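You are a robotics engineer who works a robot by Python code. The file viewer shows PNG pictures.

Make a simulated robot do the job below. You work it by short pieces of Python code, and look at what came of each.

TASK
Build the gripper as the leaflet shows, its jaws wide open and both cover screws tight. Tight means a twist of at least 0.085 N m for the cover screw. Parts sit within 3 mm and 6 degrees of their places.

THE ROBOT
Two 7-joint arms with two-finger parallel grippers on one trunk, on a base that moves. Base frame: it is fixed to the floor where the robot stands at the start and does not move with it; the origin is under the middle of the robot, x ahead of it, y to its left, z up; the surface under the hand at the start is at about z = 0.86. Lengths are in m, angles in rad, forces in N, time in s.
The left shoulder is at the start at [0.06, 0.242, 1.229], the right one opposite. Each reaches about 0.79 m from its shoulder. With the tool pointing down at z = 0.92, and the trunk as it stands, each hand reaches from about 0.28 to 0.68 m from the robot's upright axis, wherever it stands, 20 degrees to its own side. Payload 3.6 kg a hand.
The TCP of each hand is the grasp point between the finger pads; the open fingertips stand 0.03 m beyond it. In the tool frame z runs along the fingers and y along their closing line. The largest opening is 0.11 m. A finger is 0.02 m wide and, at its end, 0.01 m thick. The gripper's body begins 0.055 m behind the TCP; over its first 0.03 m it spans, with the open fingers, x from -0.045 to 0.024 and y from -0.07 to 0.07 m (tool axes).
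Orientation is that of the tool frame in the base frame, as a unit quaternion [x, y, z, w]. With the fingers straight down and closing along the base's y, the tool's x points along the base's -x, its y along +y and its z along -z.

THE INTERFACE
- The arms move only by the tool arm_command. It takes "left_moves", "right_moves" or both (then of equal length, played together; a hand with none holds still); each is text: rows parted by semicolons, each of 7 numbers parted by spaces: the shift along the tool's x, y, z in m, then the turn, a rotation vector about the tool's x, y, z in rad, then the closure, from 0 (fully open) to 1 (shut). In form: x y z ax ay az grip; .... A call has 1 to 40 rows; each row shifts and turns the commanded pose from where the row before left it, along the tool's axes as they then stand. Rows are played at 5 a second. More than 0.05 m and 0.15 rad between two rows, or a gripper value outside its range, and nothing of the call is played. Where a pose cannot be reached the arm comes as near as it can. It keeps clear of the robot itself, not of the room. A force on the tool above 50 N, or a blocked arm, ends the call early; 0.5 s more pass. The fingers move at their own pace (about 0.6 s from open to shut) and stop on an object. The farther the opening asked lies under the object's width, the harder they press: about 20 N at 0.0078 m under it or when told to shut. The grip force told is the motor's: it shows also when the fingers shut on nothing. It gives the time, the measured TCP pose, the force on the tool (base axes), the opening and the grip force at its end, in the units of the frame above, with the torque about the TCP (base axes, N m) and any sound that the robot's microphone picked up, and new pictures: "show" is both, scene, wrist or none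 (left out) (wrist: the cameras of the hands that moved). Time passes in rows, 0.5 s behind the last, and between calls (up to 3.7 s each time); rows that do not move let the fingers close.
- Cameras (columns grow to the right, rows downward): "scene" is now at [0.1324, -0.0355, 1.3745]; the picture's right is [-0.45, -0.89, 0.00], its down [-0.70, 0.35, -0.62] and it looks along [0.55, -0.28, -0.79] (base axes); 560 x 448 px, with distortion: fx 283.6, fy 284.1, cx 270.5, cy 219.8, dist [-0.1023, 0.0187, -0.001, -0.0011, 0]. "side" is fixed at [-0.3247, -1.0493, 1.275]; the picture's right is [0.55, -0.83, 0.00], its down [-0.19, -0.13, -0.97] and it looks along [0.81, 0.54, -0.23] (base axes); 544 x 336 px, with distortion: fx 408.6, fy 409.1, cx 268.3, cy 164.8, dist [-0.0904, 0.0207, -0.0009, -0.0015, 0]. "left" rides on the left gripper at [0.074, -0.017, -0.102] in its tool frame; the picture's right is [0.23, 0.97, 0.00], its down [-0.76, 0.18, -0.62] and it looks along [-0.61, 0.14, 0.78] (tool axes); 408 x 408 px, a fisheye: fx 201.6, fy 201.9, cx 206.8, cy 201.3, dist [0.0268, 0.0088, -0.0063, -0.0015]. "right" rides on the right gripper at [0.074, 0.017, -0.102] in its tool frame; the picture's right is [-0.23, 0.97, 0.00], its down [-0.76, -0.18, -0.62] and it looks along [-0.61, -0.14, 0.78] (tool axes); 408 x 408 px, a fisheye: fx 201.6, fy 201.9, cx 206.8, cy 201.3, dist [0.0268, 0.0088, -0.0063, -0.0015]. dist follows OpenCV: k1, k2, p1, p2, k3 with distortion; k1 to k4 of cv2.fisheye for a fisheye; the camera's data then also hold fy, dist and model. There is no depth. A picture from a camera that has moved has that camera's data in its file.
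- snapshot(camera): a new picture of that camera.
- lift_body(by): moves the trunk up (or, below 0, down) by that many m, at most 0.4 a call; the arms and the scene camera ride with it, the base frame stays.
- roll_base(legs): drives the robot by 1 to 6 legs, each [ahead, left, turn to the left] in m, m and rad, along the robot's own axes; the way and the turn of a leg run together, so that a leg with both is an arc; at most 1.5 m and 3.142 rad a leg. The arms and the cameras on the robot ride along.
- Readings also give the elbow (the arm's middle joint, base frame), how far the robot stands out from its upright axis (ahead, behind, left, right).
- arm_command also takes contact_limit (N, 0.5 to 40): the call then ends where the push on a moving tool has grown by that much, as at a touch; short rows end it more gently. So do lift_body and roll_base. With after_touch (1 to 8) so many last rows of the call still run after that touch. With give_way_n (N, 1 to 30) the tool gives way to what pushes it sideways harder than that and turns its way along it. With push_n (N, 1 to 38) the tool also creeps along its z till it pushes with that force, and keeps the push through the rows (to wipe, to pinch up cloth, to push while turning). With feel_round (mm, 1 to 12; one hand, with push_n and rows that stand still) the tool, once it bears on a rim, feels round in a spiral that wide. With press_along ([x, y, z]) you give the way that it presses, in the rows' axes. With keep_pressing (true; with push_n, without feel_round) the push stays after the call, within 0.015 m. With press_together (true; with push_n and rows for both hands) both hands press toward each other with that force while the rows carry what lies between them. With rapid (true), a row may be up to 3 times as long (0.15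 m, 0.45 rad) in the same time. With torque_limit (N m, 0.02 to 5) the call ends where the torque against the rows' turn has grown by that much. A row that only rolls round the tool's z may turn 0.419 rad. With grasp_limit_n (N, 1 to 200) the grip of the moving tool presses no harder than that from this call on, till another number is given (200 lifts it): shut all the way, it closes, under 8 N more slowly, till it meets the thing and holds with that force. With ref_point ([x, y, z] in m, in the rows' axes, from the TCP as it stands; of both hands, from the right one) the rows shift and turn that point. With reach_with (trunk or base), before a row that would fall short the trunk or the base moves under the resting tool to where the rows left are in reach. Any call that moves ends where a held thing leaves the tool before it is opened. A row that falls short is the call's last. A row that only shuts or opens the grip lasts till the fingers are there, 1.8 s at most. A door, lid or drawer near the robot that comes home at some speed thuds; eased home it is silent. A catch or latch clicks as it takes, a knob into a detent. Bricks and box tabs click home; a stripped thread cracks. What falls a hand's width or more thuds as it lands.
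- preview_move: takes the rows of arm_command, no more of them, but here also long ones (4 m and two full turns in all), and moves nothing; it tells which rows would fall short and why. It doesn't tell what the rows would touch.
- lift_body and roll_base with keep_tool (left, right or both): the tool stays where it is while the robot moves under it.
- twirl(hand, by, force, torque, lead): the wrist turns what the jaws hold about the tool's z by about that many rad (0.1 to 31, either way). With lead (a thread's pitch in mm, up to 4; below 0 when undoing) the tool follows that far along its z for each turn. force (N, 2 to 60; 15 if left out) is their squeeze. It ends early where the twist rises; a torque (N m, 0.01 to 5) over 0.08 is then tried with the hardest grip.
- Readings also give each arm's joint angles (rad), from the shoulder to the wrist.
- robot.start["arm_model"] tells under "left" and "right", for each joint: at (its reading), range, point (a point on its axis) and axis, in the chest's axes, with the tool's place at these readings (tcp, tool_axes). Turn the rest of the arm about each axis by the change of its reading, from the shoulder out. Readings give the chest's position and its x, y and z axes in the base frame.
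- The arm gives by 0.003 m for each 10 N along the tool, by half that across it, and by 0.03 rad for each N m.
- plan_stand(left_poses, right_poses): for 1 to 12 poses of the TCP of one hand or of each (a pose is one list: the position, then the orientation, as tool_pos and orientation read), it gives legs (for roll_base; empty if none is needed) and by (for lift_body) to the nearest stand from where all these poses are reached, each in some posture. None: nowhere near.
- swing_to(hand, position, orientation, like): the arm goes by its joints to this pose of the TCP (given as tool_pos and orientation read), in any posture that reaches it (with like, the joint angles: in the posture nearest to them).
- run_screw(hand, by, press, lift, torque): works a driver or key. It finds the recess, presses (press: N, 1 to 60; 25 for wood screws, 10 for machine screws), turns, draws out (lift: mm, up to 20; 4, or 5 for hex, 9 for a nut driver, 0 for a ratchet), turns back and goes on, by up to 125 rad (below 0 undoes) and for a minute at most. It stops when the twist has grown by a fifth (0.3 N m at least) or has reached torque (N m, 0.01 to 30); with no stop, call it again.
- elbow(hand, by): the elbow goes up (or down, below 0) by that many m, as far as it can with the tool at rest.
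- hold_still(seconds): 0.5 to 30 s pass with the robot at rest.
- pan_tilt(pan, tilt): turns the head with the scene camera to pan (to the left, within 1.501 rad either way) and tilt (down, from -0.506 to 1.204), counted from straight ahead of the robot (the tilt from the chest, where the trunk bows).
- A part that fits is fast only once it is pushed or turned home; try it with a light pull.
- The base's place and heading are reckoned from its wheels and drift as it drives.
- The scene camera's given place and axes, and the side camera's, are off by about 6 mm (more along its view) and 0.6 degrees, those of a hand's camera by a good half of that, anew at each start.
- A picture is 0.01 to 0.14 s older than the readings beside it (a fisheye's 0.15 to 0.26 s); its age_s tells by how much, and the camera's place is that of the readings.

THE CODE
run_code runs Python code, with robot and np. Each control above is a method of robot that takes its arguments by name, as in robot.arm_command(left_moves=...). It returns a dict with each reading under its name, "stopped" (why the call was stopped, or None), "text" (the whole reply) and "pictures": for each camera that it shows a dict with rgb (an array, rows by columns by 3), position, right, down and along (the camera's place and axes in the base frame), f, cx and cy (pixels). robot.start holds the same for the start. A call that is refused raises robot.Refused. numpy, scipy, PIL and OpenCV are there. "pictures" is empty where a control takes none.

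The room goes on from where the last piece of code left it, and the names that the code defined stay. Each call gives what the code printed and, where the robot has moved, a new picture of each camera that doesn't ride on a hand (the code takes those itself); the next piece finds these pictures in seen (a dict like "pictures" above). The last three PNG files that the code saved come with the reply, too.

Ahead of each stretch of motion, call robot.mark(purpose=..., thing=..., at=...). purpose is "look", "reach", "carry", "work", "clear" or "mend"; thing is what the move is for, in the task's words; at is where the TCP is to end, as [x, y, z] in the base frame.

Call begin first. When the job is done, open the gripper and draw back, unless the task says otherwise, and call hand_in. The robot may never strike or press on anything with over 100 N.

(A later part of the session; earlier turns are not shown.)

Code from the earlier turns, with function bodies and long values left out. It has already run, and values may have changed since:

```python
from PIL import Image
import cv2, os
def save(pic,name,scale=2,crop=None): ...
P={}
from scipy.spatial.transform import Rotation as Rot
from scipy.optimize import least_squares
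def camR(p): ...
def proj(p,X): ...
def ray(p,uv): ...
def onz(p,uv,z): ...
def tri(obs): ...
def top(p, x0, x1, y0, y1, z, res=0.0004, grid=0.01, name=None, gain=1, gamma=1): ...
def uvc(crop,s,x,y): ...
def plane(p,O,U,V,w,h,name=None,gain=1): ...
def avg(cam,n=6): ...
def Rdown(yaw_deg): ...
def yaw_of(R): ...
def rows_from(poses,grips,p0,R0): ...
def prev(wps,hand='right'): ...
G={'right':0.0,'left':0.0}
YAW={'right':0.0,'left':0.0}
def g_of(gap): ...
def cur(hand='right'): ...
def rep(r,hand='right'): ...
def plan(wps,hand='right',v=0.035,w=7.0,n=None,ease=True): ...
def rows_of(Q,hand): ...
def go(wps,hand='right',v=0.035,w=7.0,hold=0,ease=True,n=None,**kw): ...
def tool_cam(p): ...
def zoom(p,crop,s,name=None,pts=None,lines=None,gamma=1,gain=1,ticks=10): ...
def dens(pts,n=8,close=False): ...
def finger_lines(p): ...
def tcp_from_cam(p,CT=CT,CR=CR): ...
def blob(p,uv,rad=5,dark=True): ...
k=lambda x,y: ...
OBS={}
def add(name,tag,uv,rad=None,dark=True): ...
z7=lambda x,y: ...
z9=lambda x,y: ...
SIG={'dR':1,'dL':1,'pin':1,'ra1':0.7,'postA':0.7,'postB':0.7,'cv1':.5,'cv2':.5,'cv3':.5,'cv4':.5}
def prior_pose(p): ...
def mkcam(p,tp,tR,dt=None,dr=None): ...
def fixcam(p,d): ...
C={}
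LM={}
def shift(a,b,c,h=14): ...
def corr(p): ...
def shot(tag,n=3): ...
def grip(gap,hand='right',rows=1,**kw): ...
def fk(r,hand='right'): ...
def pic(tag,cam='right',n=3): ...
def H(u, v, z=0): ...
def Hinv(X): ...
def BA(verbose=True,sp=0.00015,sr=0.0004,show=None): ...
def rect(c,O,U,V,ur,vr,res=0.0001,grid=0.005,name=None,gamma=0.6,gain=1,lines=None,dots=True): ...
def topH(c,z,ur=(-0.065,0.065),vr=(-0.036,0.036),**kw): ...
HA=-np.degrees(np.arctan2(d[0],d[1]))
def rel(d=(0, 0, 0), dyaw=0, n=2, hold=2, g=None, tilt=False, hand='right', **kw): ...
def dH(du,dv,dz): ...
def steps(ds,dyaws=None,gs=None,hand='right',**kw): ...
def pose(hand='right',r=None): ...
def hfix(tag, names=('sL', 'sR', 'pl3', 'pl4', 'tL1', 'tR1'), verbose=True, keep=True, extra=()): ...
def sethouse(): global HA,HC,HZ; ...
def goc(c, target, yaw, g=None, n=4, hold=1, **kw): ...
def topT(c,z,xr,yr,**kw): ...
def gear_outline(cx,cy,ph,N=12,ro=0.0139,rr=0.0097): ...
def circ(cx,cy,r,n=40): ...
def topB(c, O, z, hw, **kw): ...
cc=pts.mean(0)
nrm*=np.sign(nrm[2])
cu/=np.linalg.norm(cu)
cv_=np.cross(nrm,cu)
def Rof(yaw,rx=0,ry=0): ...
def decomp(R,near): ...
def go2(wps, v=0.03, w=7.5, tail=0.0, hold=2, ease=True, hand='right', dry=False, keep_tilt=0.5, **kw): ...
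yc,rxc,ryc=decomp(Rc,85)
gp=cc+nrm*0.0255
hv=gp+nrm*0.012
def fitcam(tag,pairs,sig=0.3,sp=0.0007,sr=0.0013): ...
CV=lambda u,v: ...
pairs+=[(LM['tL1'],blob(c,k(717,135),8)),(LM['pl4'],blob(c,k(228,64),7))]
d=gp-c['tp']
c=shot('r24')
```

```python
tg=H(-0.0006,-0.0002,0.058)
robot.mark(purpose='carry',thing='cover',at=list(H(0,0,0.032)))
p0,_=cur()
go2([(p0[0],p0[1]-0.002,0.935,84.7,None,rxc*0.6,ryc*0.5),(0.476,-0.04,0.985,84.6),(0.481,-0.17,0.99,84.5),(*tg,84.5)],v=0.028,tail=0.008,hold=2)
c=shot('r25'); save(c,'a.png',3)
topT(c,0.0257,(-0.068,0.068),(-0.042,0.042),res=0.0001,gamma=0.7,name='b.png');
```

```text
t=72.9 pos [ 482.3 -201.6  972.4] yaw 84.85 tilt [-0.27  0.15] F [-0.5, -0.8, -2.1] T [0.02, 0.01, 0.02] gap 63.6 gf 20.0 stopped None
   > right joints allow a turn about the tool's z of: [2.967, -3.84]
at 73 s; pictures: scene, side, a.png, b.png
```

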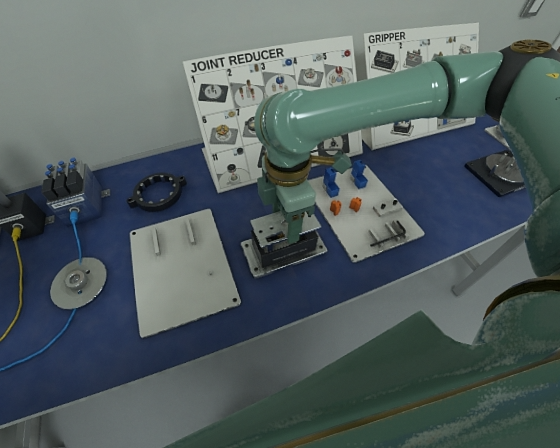

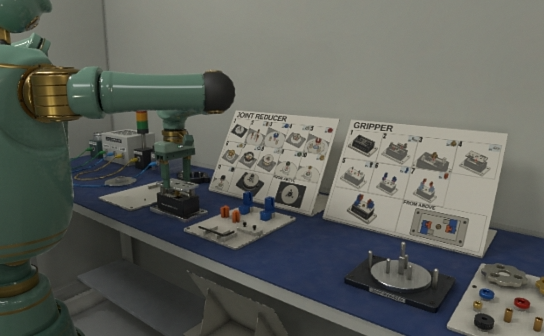

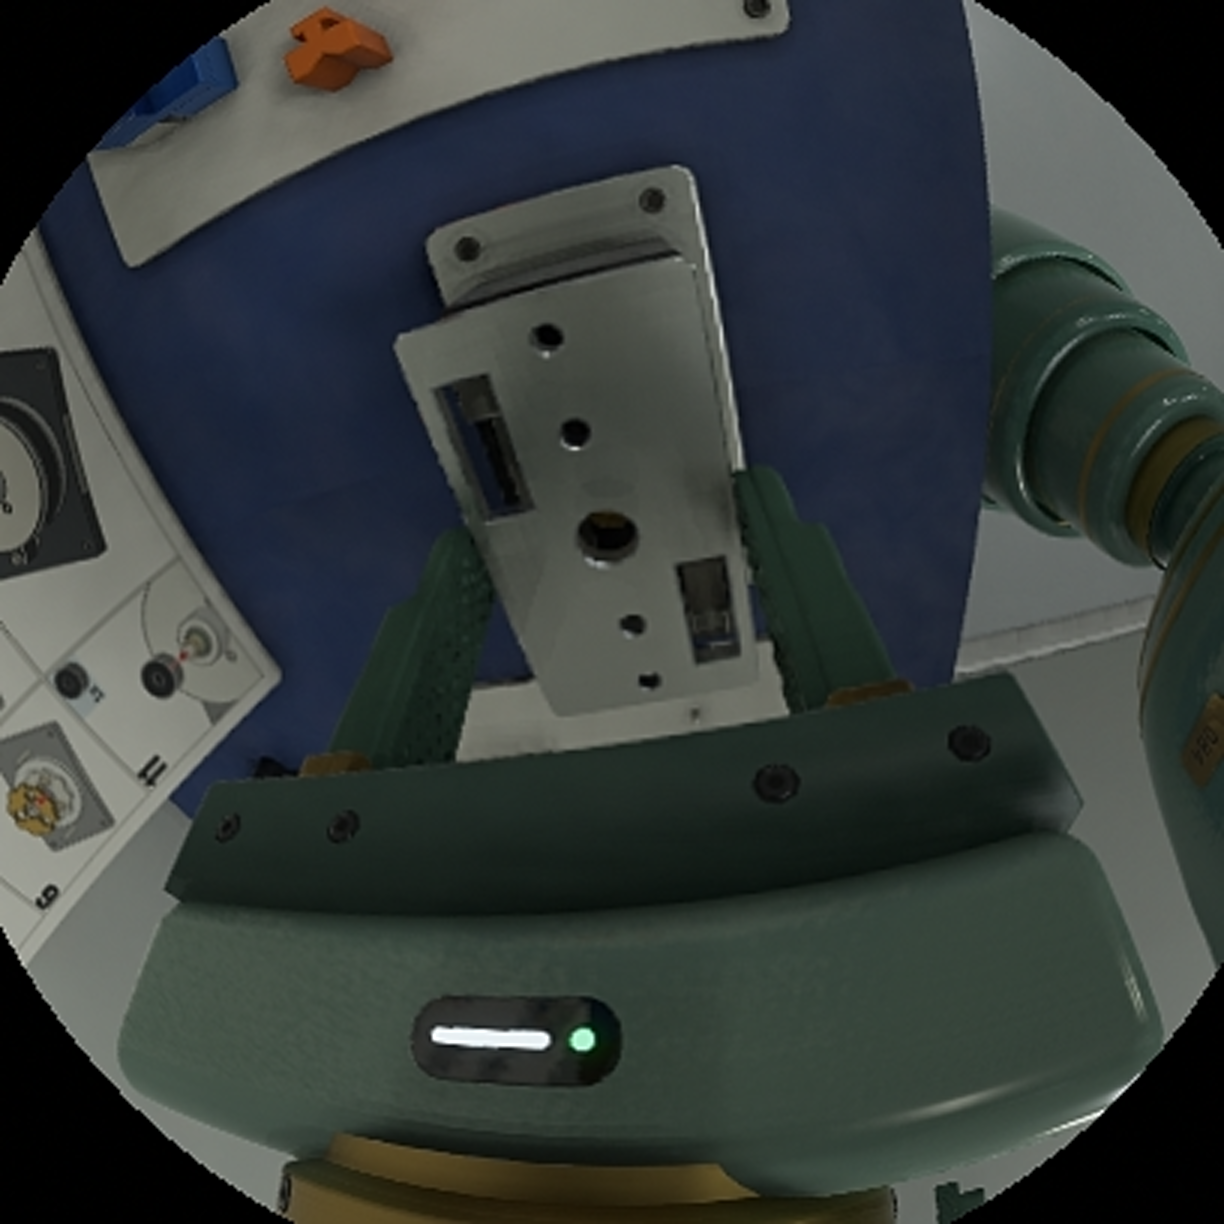

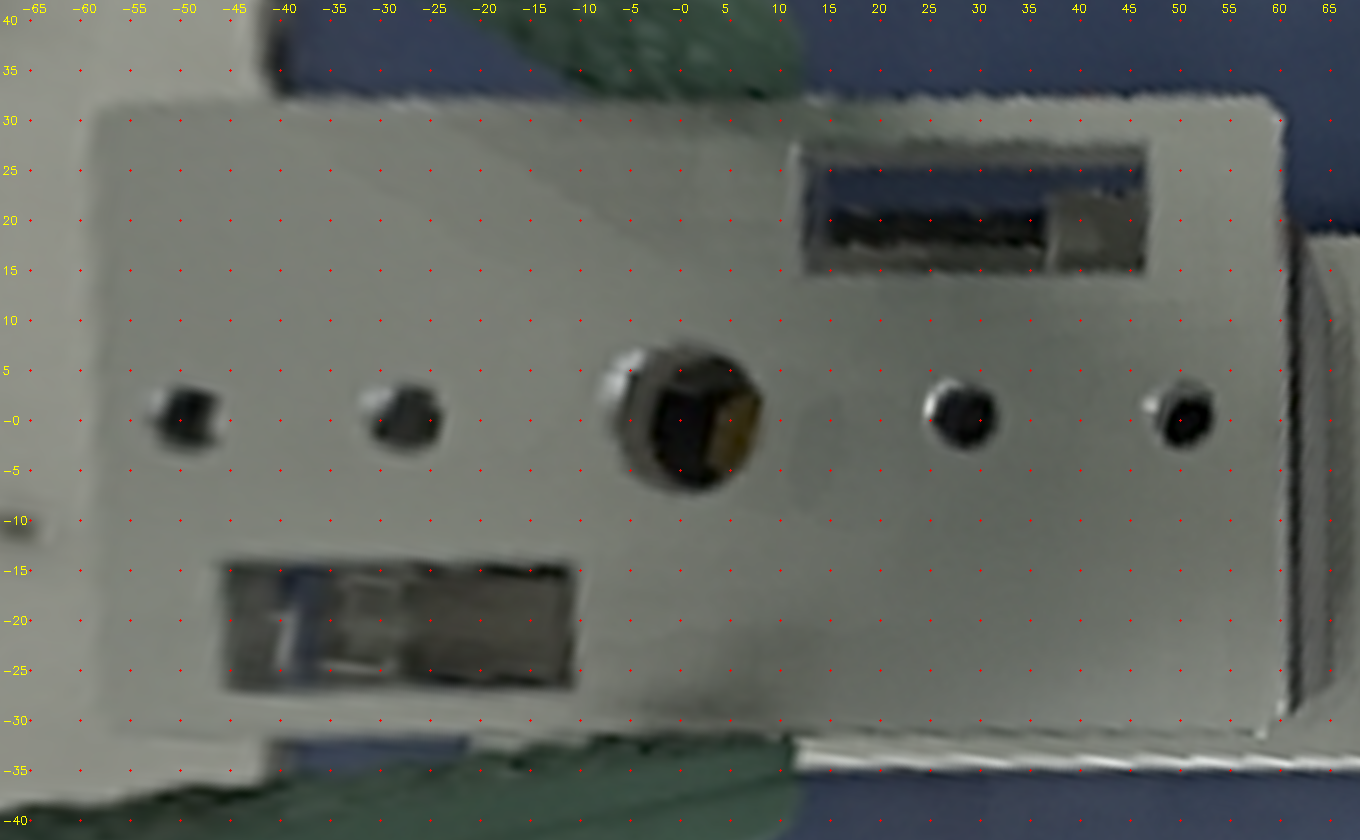

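```python
c=hfix('r25',('pl1','pl2'),keep=False)
def cover_state(c,ct=np.array([0.0006,0.0002,0.0257]),ang=0.15):
    X=c['tp']+c['tR'].apply(ct+[0,0,0.006]); print('cover bottom centre H',np.round(Hinv(X)*1000,2),'yaw err %.2f'%(yaw_of(c['tR'])-HA-90+ang),'tilt',np.round(np.degrees(c['tR'].apply([0,0,1])[:2]),2)); return Hinv(X)
cover_state(c)
ims=[topH(c,z,ur=(0.01,0.085),res=0.00011,gamma=0.5) for z in (0,0.0215)]
Image.fromarray(np.hstack(ims)).save('a.png')
ims=[topH(C['r18'],z,ur=(0.01,0.085),res=0.00011,gamma=0.5) for z in (0,0.0215)]
Image.fromarray(np.hstack(ims)).save('b.png')
```

```text
r25 fix [0.31 0.21 0.14] [ 0.   -0.01  0.01] TCP H [ 0.73  0.2  57.54] yawH 90.35 [('pl1', [0.1, -0.1]), ('pl2', [-0.1, 0.2])]
cover bottom centre H [ 1.26 -0.15 25.84] yaw err 0.50 tilt [-0.26  0.15]
at 73 s; pictures: a.png, b.png
```

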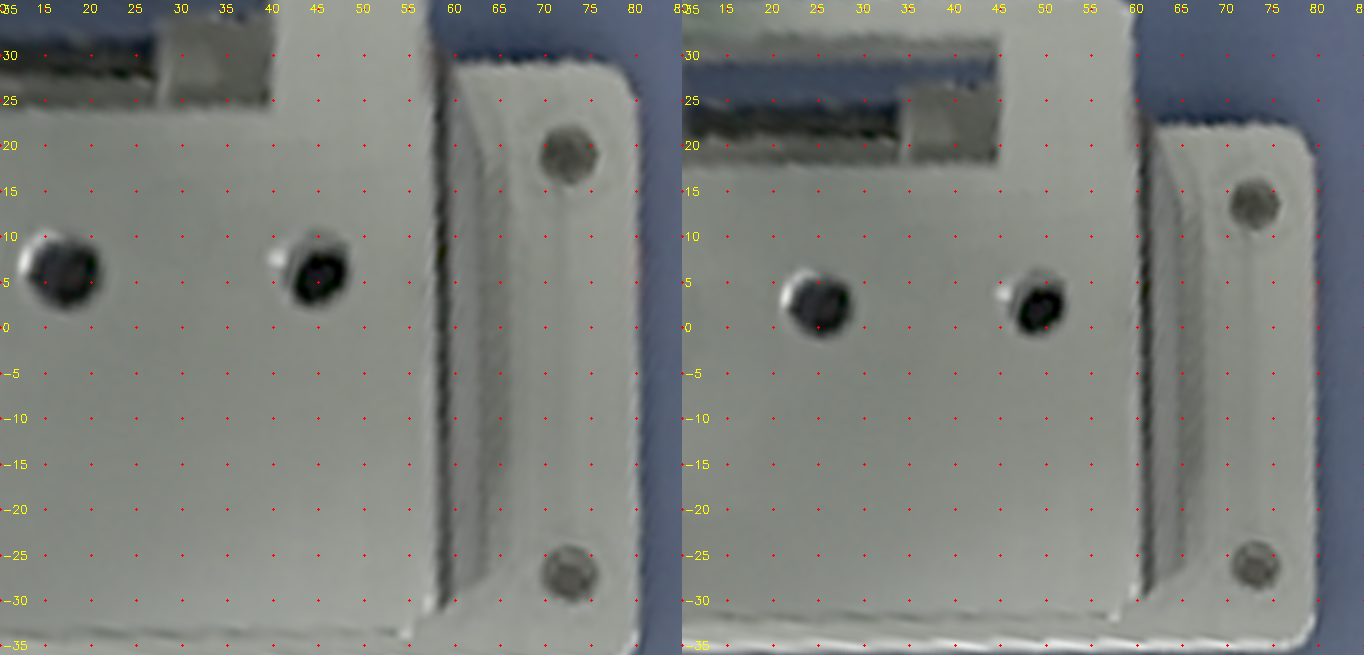

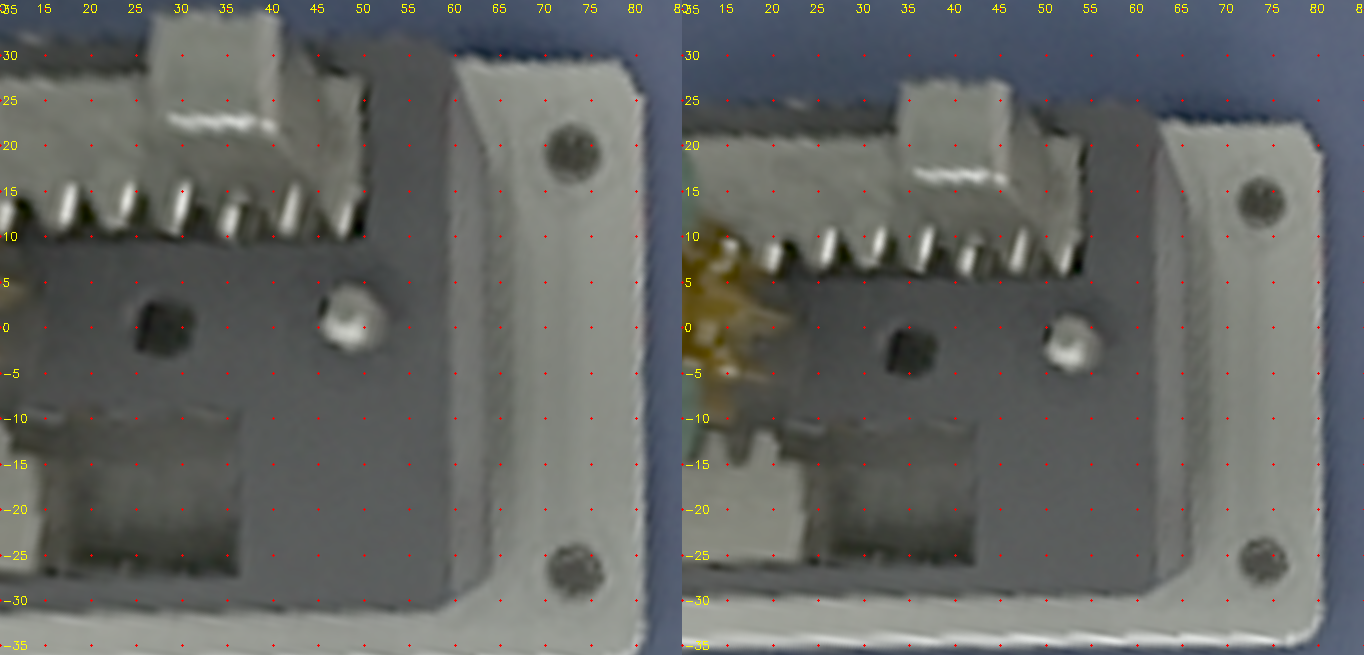

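```python
def steps2(c,ds,dyaw=0,nfix=2,level=1.0,g=None,**kw):
    # rows from fixed picture c: base-frame steps ds; yaw and tilt corrected over the first nfix rows
    p0,R0=c['tp'],c['tR']; y0,rx,ry=decomp(R0,YAW['right']); ps=[]; p=p0.copy()
    for i,d in enumerate(ds):
        p=p+np.array(d); f=min(1,(i+1)/nfix); ps.append((p,Rof(y0+dyaw*f,rx*(1-level*f),ry*(1-level*f))))
    gs=[G['right'] if g is None else g]*len(ds)
    r=robot.arm_command(right_moves=rows_from(ps,gs,p0,R0),**kw); G['right']=gs[-1]; YAW['right']=y0+dyaw
    rep(r); p1,R2=pose(); print('   H',np.round(Hinv(p1)*1000,2),'yawH %.2f'%(yaw_of(R2)-HA)); return r
r=steps2(C['r25'],[dH(-0.55,0.0,-0.8)]*2+[dH(0,0,-1.1)]*25,dyaw=-0.45,level=0.7,contact_limit=4)
```

```text
t=78.4 pos [ 482.7 -199.1  947.6] yaw 84.32 tilt [ 0.06 -0.19] F [-1.2, 0.7, -1.6] T [-0.02, 0.02, 0.01] gap 63.6 gf 20.0 stopped stopped in row 25 (right hand): the force on the tool changed by as much as was asked; the commanded pose now lies on the row's line, as far along as the tool got
   > right joints allow a turn about the tool's z of: [2.793, -3.316]
   > stopped in row 25 (right hand): the force on the tool changed by as much as was asked; the commanded pose now lies on the row's line, as far along as the tool got
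   H [-1.59  0.09 32.56] yawH 89.81
at 78 s; pictures: scene, side
```

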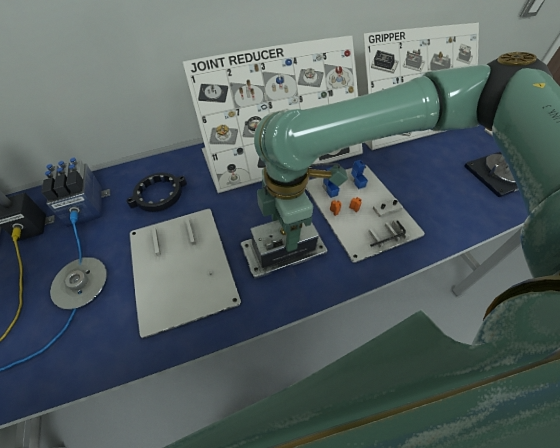

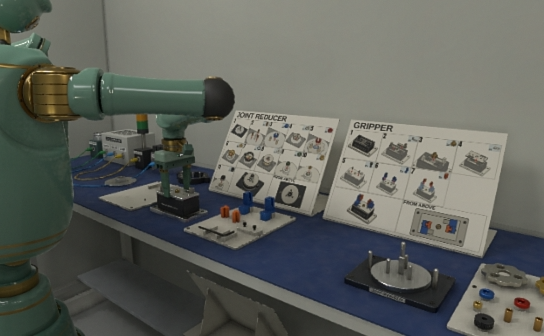

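```python
c=shot('r26'); c=hfix('r26',('pl1','pl2'),keep=False); cover_state(c)
topT(c,0.0257,(-0.068,0.08),(-0.042,0.042),res=0.0001,gamma=0.7,name='b.png');
zoom(avg('side',4),(140,160,220,230),12,'a.png',gamma=0.7);
```

```text
r26 fix [-0.14 -0.57  0.  ] [-0.01  0.    0.  ] TCP H [-1.01  0.   32.57] yawH 89.81 [('pl1', [-0.0, -0.2]), ('pl2', [0.0, 0.1])]
cover bottom centre H [-0.3  -0.16  0.87] yaw err -0.04 tilt [ 0.06 -0.19]
at 78 s; pictures: b.png, a.png
```

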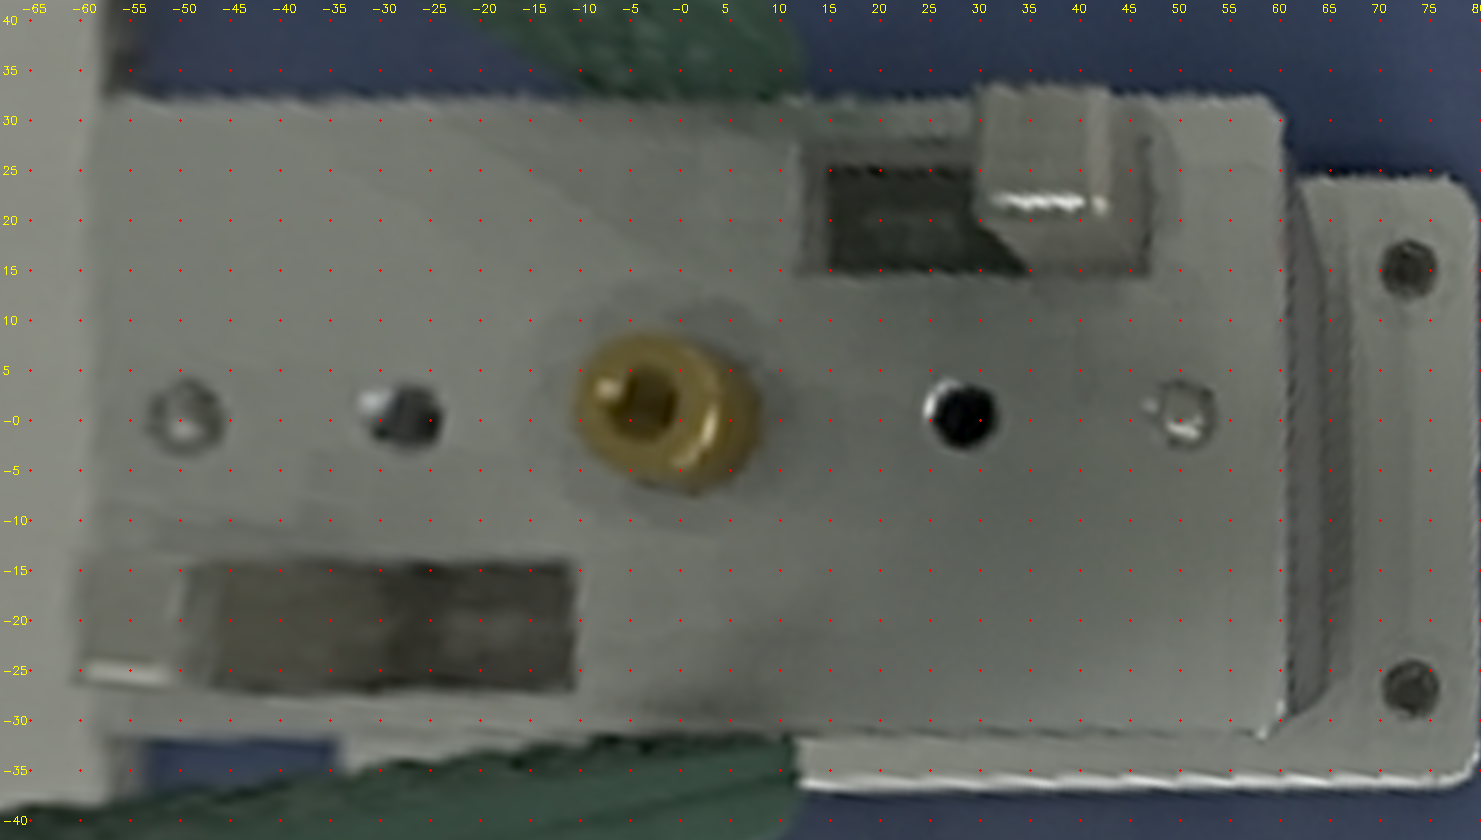

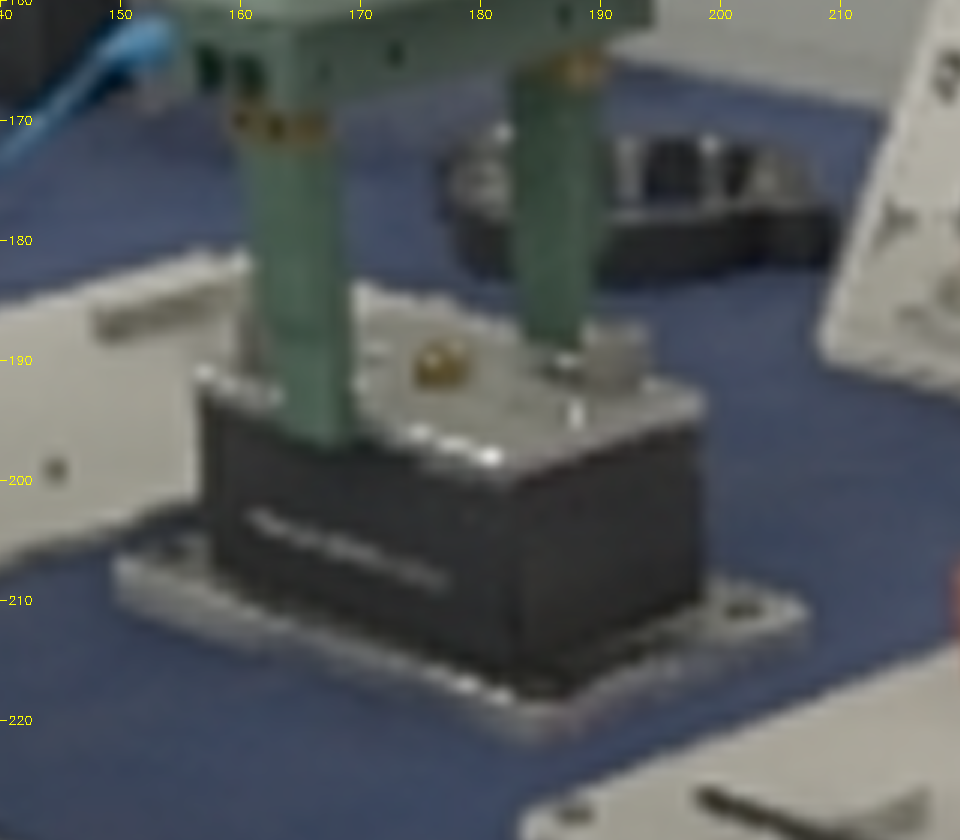

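```python
P['sc3']=pic('sc3','scene'); 
zoom(P['sc3'],(300,140,430,265),9,'a.png',gamma=0.8)
P['sd']=pic('sd','side',6)
zoom(P['sd'],(180,185,300,255),11,'b.png',gamma=0.8)
im1=zoom(P['r2'],(55,140,135,240),8,gamma=0.8); im2=zoom(P['r1'],(130,55,220,170),6.96,gamma=0.8)
Image.fromarray(np.hstack([im1[:800],im2[:800]])).save('c.png')
```

```text
at 78 s; pictures: a.png, b.png, c.png
```

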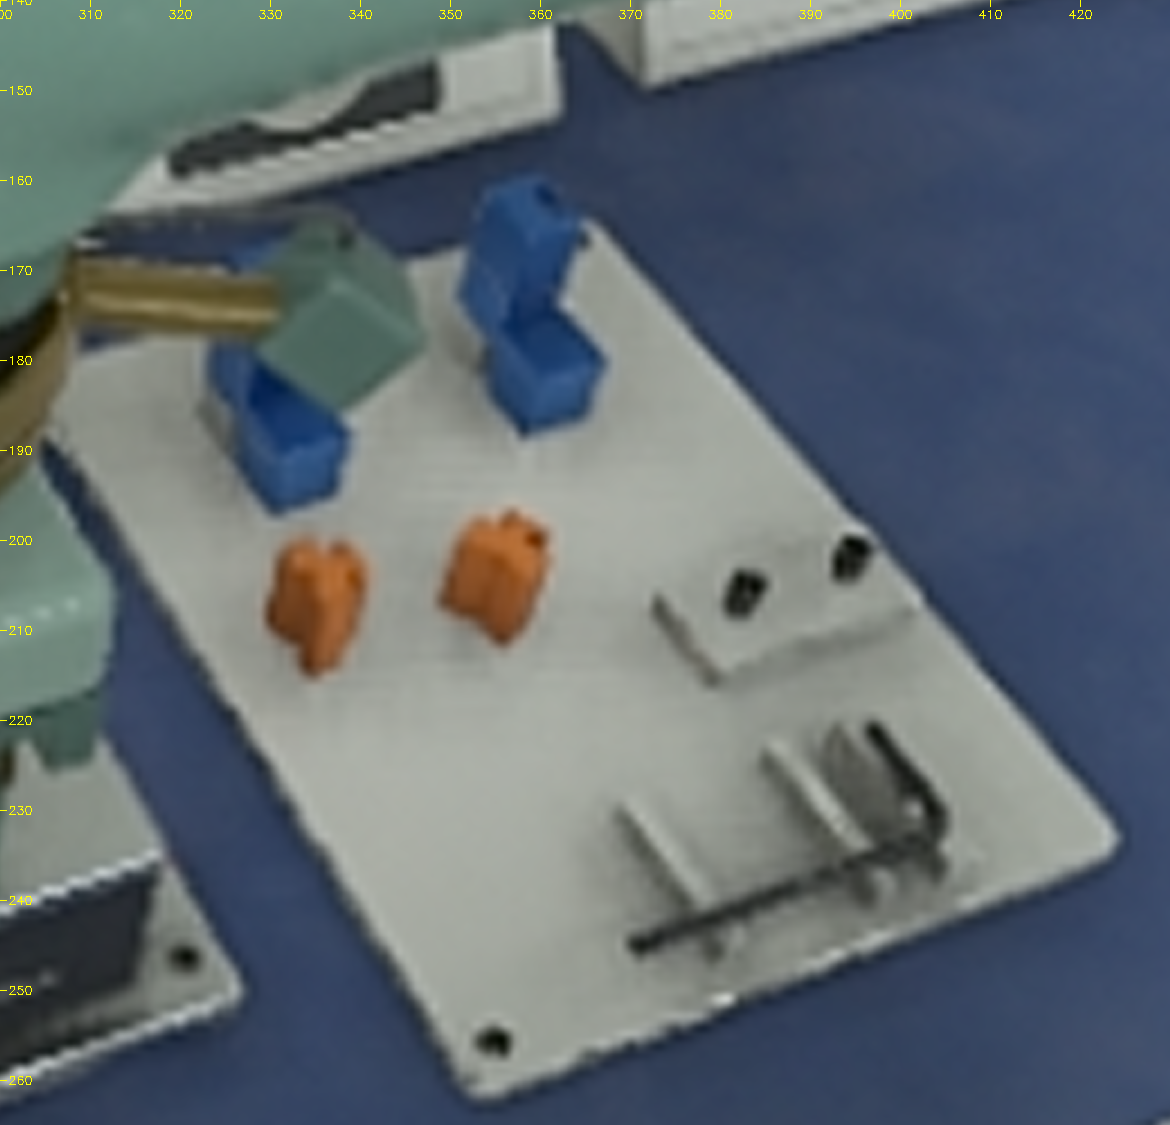

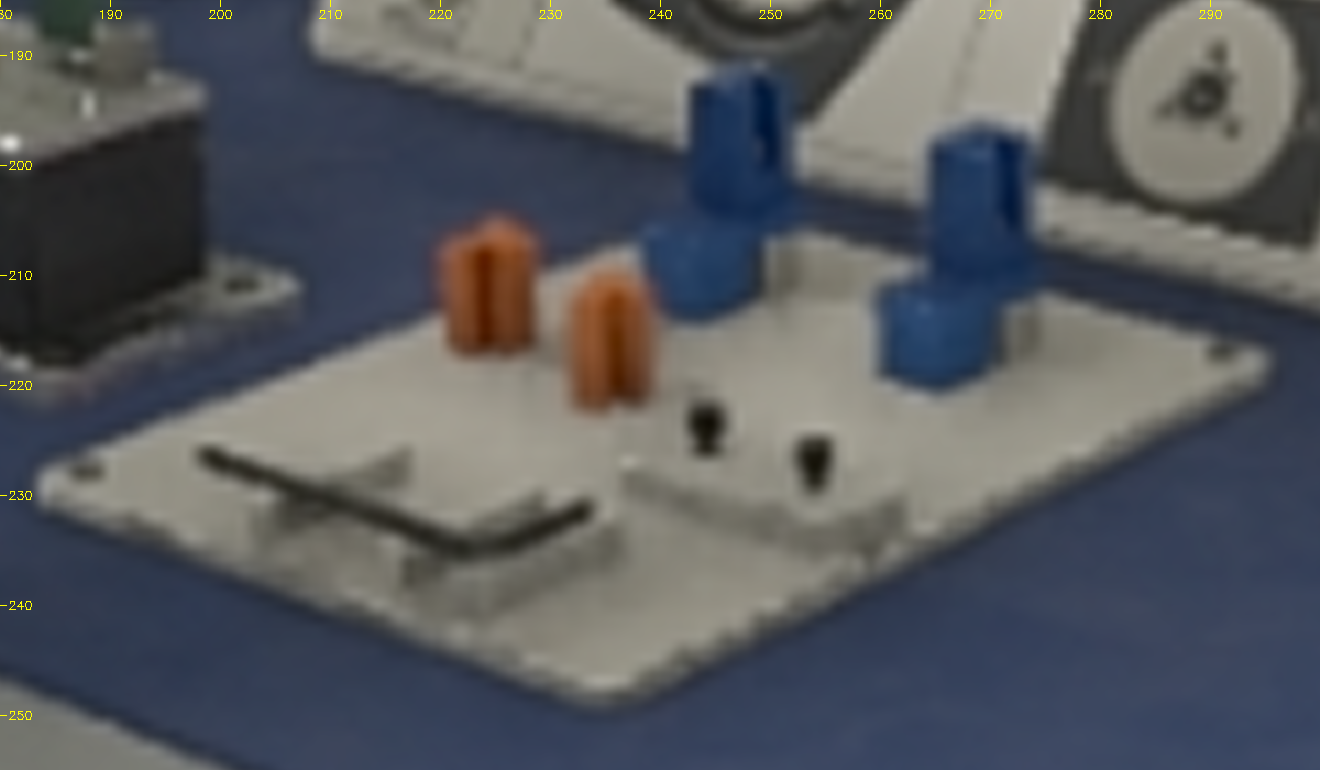

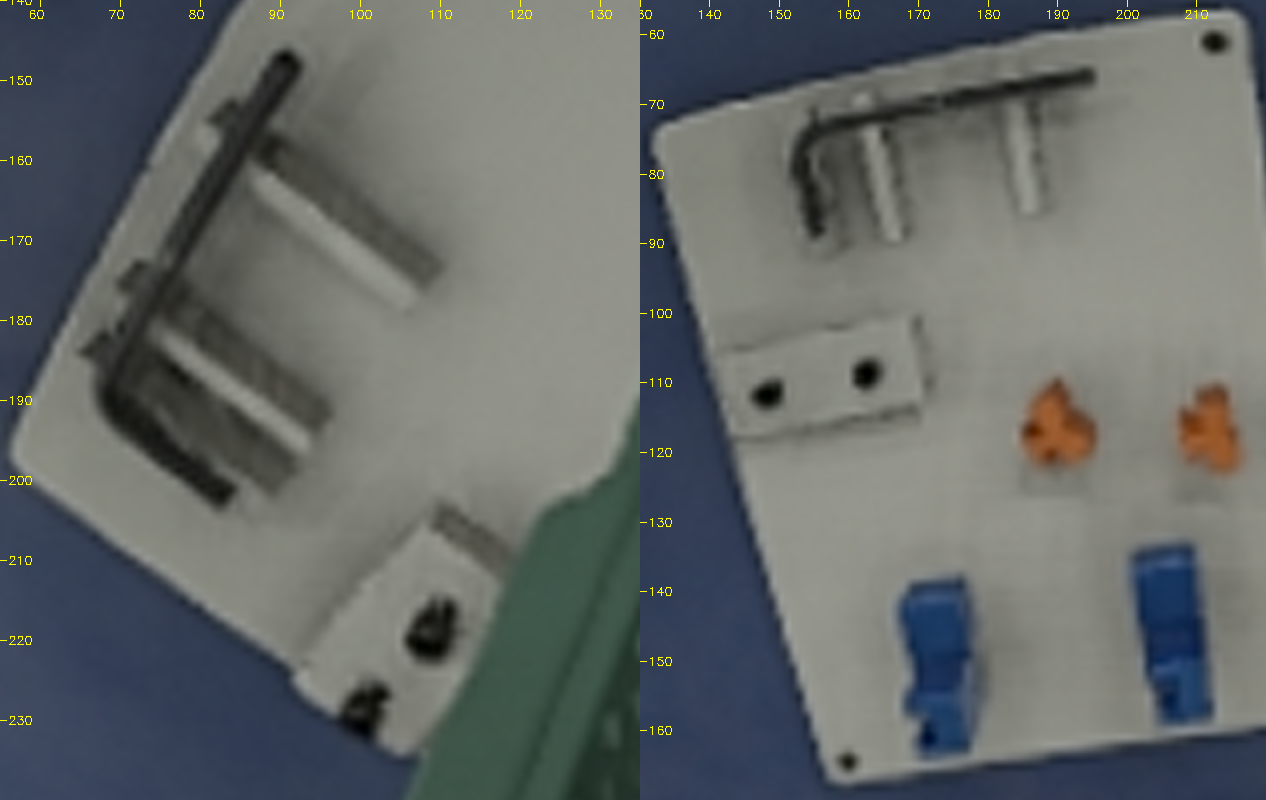

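```python
for a in [('tR1','sc3',(354.7,255.8),3.2),('pl1','sc3',(320.3,246.5),2.8),('tL1','sc3',(234.4,299.5),3.2),('tL2','sc3',(133.7,232.9),2.8),('pl4','sc3',(246.3,245.4),2.8),('pl3','sc3',(255.6,269),2.8),
          ('tR1','sd',(187.9,227.8),None),('tR2','sd',(291,217),None),('pl2','sd',(201.9,210.9),None),('tL1','sd',(131.1,206.9),None),
          ('sA','r1',(162.6,108.7),None),('sB','r1',(148.4,111.6),None),('sA','r2',(109,219.8),None),('sA','sc3',(383,205.2),None),('sB','sc3',(394.8,201.3),None),('sA','sd',(244.2,223.3),None),('sB','sd',(254.1,226.3),None)]:
    add(*a)
SIG.update(sA=0.6,sB=0.6)
s=BA(True,sp=0.0006,sr=0.001,show=['sA','sB','tR1','tR2','sL','sR']); sethouse()
```

```text
cost 39.0 n 230 dt [0.87 4.35 3.55] +- [0.33 0.3  0.91] dr [0.15 0.28 0.15] fw [ 0.82  0.9  -0.2   0.12 -0.19]
r1 [-0.38  0.09  0.23] [ 0.02  0.01 -0.02]
r10 [0.67 0.13 0.94] [0.01 0.01 0.01]
r12 [-0.11  0.08 -0.25] [-0.01 -0.   -0.  ]
r16 [-0.15  0.13 -0.62] [ 0.   -0.01 -0.01]
r18 [ 0.29 -0.03 -0.05] [-0. -0.  0.]
r2 [ 0.25  0.42 -0.33] [-0.01 -0.01  0.03]
r21 [ 0.03  0.   -0.02] [ 0.  0. -0.]
r3 [-1.1  -0.15  0.49] [0.11 0.05 0.12]
r4 [ 0.01 -0.47 -0.72] [-0.01  0.   -0.01]
r6 [-0.62  0.73 -0.37] [-0.    0.01  0.02]
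r7 [ 0.28 -1.14  0.48] [ 0. -0. -0.]
r8 [ 0.41  0.32 -0.14] [-0. -0. -0.]
r9 [-0.07 -0.15  0.68] [ 0. -0. -0.]
sc2 [-4.77 -1.73 -3.48] [ 0.43 -0.04  0.51]
sc3 [-4.46 -3.18 -2.7 ] [0.6  0.   0.52]
sd [ 1.22  3.83 -1.3 ] [-0.11  0.24 -0.27]
tR1 [ 396.2 -323.1  865.8] [0.5 0.5 1.1]
tR2 [ 608.2 -512.1  867.7] [1.3 1.  2.1]
sR [ 479.8 -228.5  915. ] [0.2 0.2 1. ]
sL [ 485.2 -172.9  915.2] [0.2 0.2 1. ]
sA [ 469.5 -453.1  882.4] [0.9 1.2 1.6]
sB [ 466.1 -486.5  882.8] [1.2 1.2 2. ]
[('sc2', 'postB', array([-0.53,  0.71])), ('r3', 'fing', array([-0.52,  1.29])), ('r6', 'fing', array([ 0.35, -0.77])), ('r6', 'fing', array([0.1 , 0.85]))]
housing [ 0.4824823  -0.20067717] 0.9150804224120987 -5.483441771435124 0.05585797097466629
at 78 s; pictures: none, as the robot has not moved
```

```python
p0,y0=cur()
robot.mark(purpose='clear',thing='cover',at=[p0[0],p0[1],0.975])
g=g_of(0.074)
steps([(0,0,0)]+[(0,0,0.004),(0,0,0.009),(0,0,0.014)],gs=[g]*4)
sA=LM['sA']
robot.mark(purpose='reach',thing='cover screw',at=[sA[0],sA[1],0.911])
go2([(0.478,-0.27,0.99,110,g_of(0.06)),(0.471,-0.42,0.975,165,g_of(0.03)),(sA[0],sA[1],0.926,178,g_of(0.022))],v=0.03,tail=0.008,hold=2)
c=shot('r27'); save(c,'a.png',3); zoom(c,(150,130,270,220),10,'b.png',gamma=0.7);
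```

```text
t=79.9 pos [ 482.4 -200.2  974.6] yaw 84.36 tilt [ 0.   -0.15] F [-0.5, -0.1, 0.5] T [-0.03, -0.01, -0.01] gap 74.1 gf 0.1 stopped None
   > right joints allow a turn about the tool's z of: [2.967, -3.84]
   moved [-0.31 -1.11 27.03] asked [ 0.  0. 27.] H [-0.44 -0.1  59.54] yawH 89.85
t=84.5 pos [ 469.4 -452.6  925.6] yaw 177.73 tilt [0.39 0.14] F [0.5, 0.4, 0.4] T [0.01, -0.01, 0.03] gap 22.2 gf 0.1 stopped None
   > right joints allow a turn about the tool's z of: [5.236, -0.698]
at 85 s; pictures: scene, side, a.png, b.png
```

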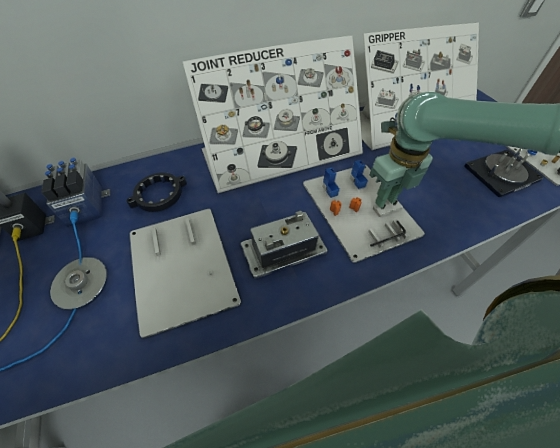

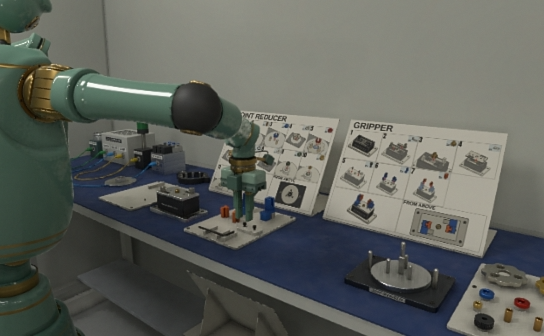

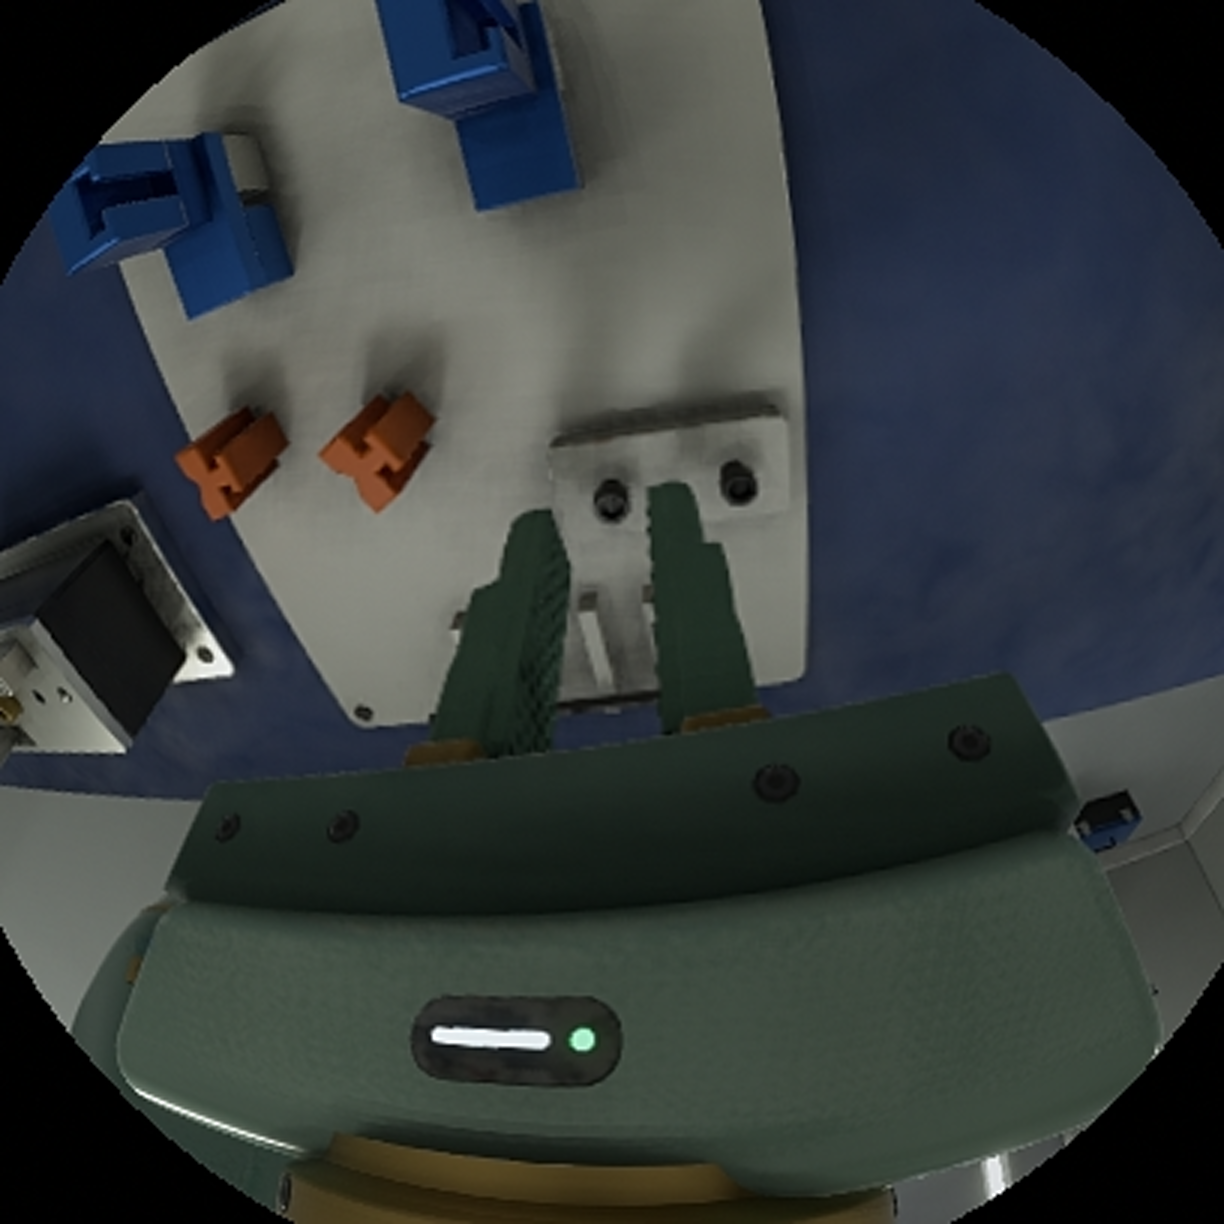

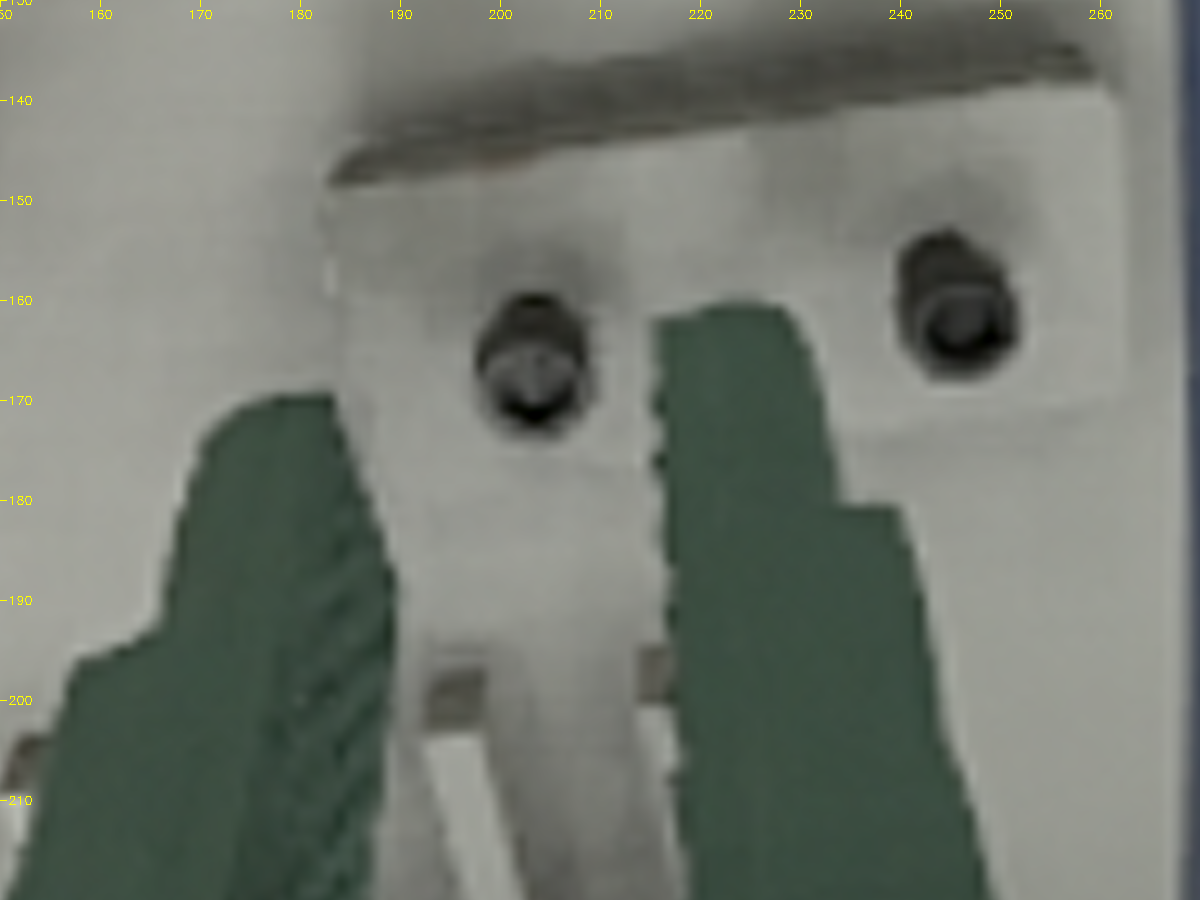

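```python
for a in [('tR1','r27',k(363,712),4.3),('pl1','r27',k(205,654),4),('pl2','r27',k(127,535),None)]:
    print(a[:2],np.round(np.array(a[2]),1),np.round(add(*a),2))
OBS['pl2'].pop('r27')
add('sA','r27',(203.4,166.8)); add('sB','r27',(245.6,160.9))
add('hb1','r27',(182.7,148.8)); add('hb1','r1',(171.2,114.0)); add('hb1','sc3',(372.3,205.8)); SIG['hb1']=0.8
OBS.pop('hb1')
s=BA(False,sp=0.0006,sr=0.001); sethouse(); print(LM['sA'],LM['sB'],C['r27']['tp']-prior_pose(P['r27'])[0])
from scipy.ndimage import gaussian_filter
def sil(c,solids,box,ss=6,blur=0.6):
    x0,y0,x1,y1=box; m=np.zeros(((y1-y0)*ss,(x1-x0)*ss),np.uint8)
    for pts in solids:
        uv=(proj(c,pts)-[x0,y0]+0.5)*ss-0.5; h=cv2.convexHull((uv*16).round().astype(np.int32)); cv2.fillConvexPoly(m,h,255,cv2.LINE_AA,4)
    m=m.astype(np.float32)/255; m=gaussian_filter(m,blur*ss); return m.reshape(y1-y0,ss,x1-x0,ss).mean((1,3))
def cyl(x,y,z0,z1,r,n=24):
    a=np.linspace(0,2*np.pi,n,endpoint=False); return np.array([[x+r*np.cos(t),y+r*np.sin(t),z] for t in a for z in (z0,z1)])
def lin(p): return (p['rgb'].astype(float).mean(2)/255)
def fit_screws(tags,names=('sA','sB'),hh=0.005):
    boxes={}
    for t in tags:
        for n in names:
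            if t=='r2' and n=='sB': continue
            uv=proj(C[t],LM[n]); h=11 if t=='r27' else 7 if t=='r2' else 4
            boxes[t,n]=(int(uv[0])-h+1,int(uv[1])-h+1,int(uv[0])+h+1,int(uv[1])+h+1)
    def res(x):
        out=[]
        for (t,n),b in boxes.items():
            i=names.index(n); X,Y=x[2*i:2*i+2]; zt,R,zb=x[-3:]
            m=sil(C[t],[cyl(X,Y,zt-hh,zt,R),cyl(X,Y,zb,zt-hh,R*0.59)],b); I=lin(P[t])[b[1]:b[3],b[0]:b[2]]
            bg=np.percentile(I,70); fg=0.06; out.append(((bg*(1-m)+fg*m-np.where(m>0.9,fg,I))/bg).ravel())
        return np.concatenate(out)
    x0=np.r_[np.concatenate([LM[n][:2] for n in names]),0.885,0.00425,0.873]
    from scipy.optimize import minimize
    s=minimize(lambda y:(res(x0+y*0.001)**2).sum(),np.zeros(len(x0)),method='Powell',options={'xtol':0.02,'maxiter':8}); return x0+s.x*0.001
x=fit_screws(['r27','r2','r1','sc3','sd']); print(np.round(x*1000,2))
x2=fit_screws(['r27','r2','r1']); print(np.round(x2*1000,2))
```

```text
('tR1', 'r27') [120.7 237. ] [120.73 237.28]
('pl1', 'r27') [ 68.  217.7] [ 67.72 217.68]
('pl2', 'r27') [ 42. 178.] [ 42. 178.]
cost 39.6 n 238 dt [0.85 4.33 3.6 ] +- [0.32 0.29 0.91] dr [0.16 0.28 0.11] fw [ 0.82  0.89 -0.21  0.1  -0.17]
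housing [ 0.48254615 -0.20067841] 0.9150531733944897 -5.443433408362173 0.05584347483504767
[ 0.46984556 -0.45322908  0.88218293] [ 0.46661559 -0.48675284  0.88237519] [-3.56441336e-04 -6.94574573e-05  1.39576024e-04]
[ 469.91 -453.32  466.57 -486.79  884.5     4.69  872.73]
[ 470.02 -453.34  466.73 -486.82  884.76    4.74  871.76]
at 85 s; pictures: none, as the robot has not moved
```

```python
SA=np.array([0.46997,-0.45333,0.8846]); SB=np.array([0.46665,-0.4868,0.8846])
c=C['r27']; d=SA+[0,0,0.026]-c['tp']; print(d*1000)
steps2(c,[d*0.35,d*0.35,d*0.2,d*0.1,d*0],level=0.7,g=g_of(0.018))
c=shot('r28'); c=hfix('r28',('tR1','pl1'),keep=False)
zoom(c,(170,150,270,210),10,'a.png',gamma=0.7,lines=[proj(c,np.array([[s_[0]+0.0044*np.cos(a),s_[1]+0.0044*np.sin(a),s_[2]] for a in np.linspace(0,6.3,30)])) for s_ in (SA,SB)]);
print(c['tR'].inv().apply(SA-c['tp'])*1000)
```

```text
[  0.92766581  -0.61372715 -15.11770875]
t=85.7 pos [ 470.7 -455.   909.8] yaw 177.78 tilt [-0.16 -0.09] F [-0.5, 0.4, 0.2] T [-0.02, -0.02, 0.02] gap 18.2 gf 0.0 stopped None
   > right joints allow a turn about the tool's z of: [5.236, -0.698]
   H [254.31  12.38  -5.24] yawH 183.23
r28 fix [0.51 0.46 0.31] [ 0.03 -0.01 -0.01] TCP H [253.81  12.84  -4.93] yawH 183.22 [('tR1', [0.2, -1.0]), ('pl1', [-0.8, 0.8])]
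[-1.2687047  -1.21284218 25.52694327]
at 86 s; pictures: scene, side, a.png
```

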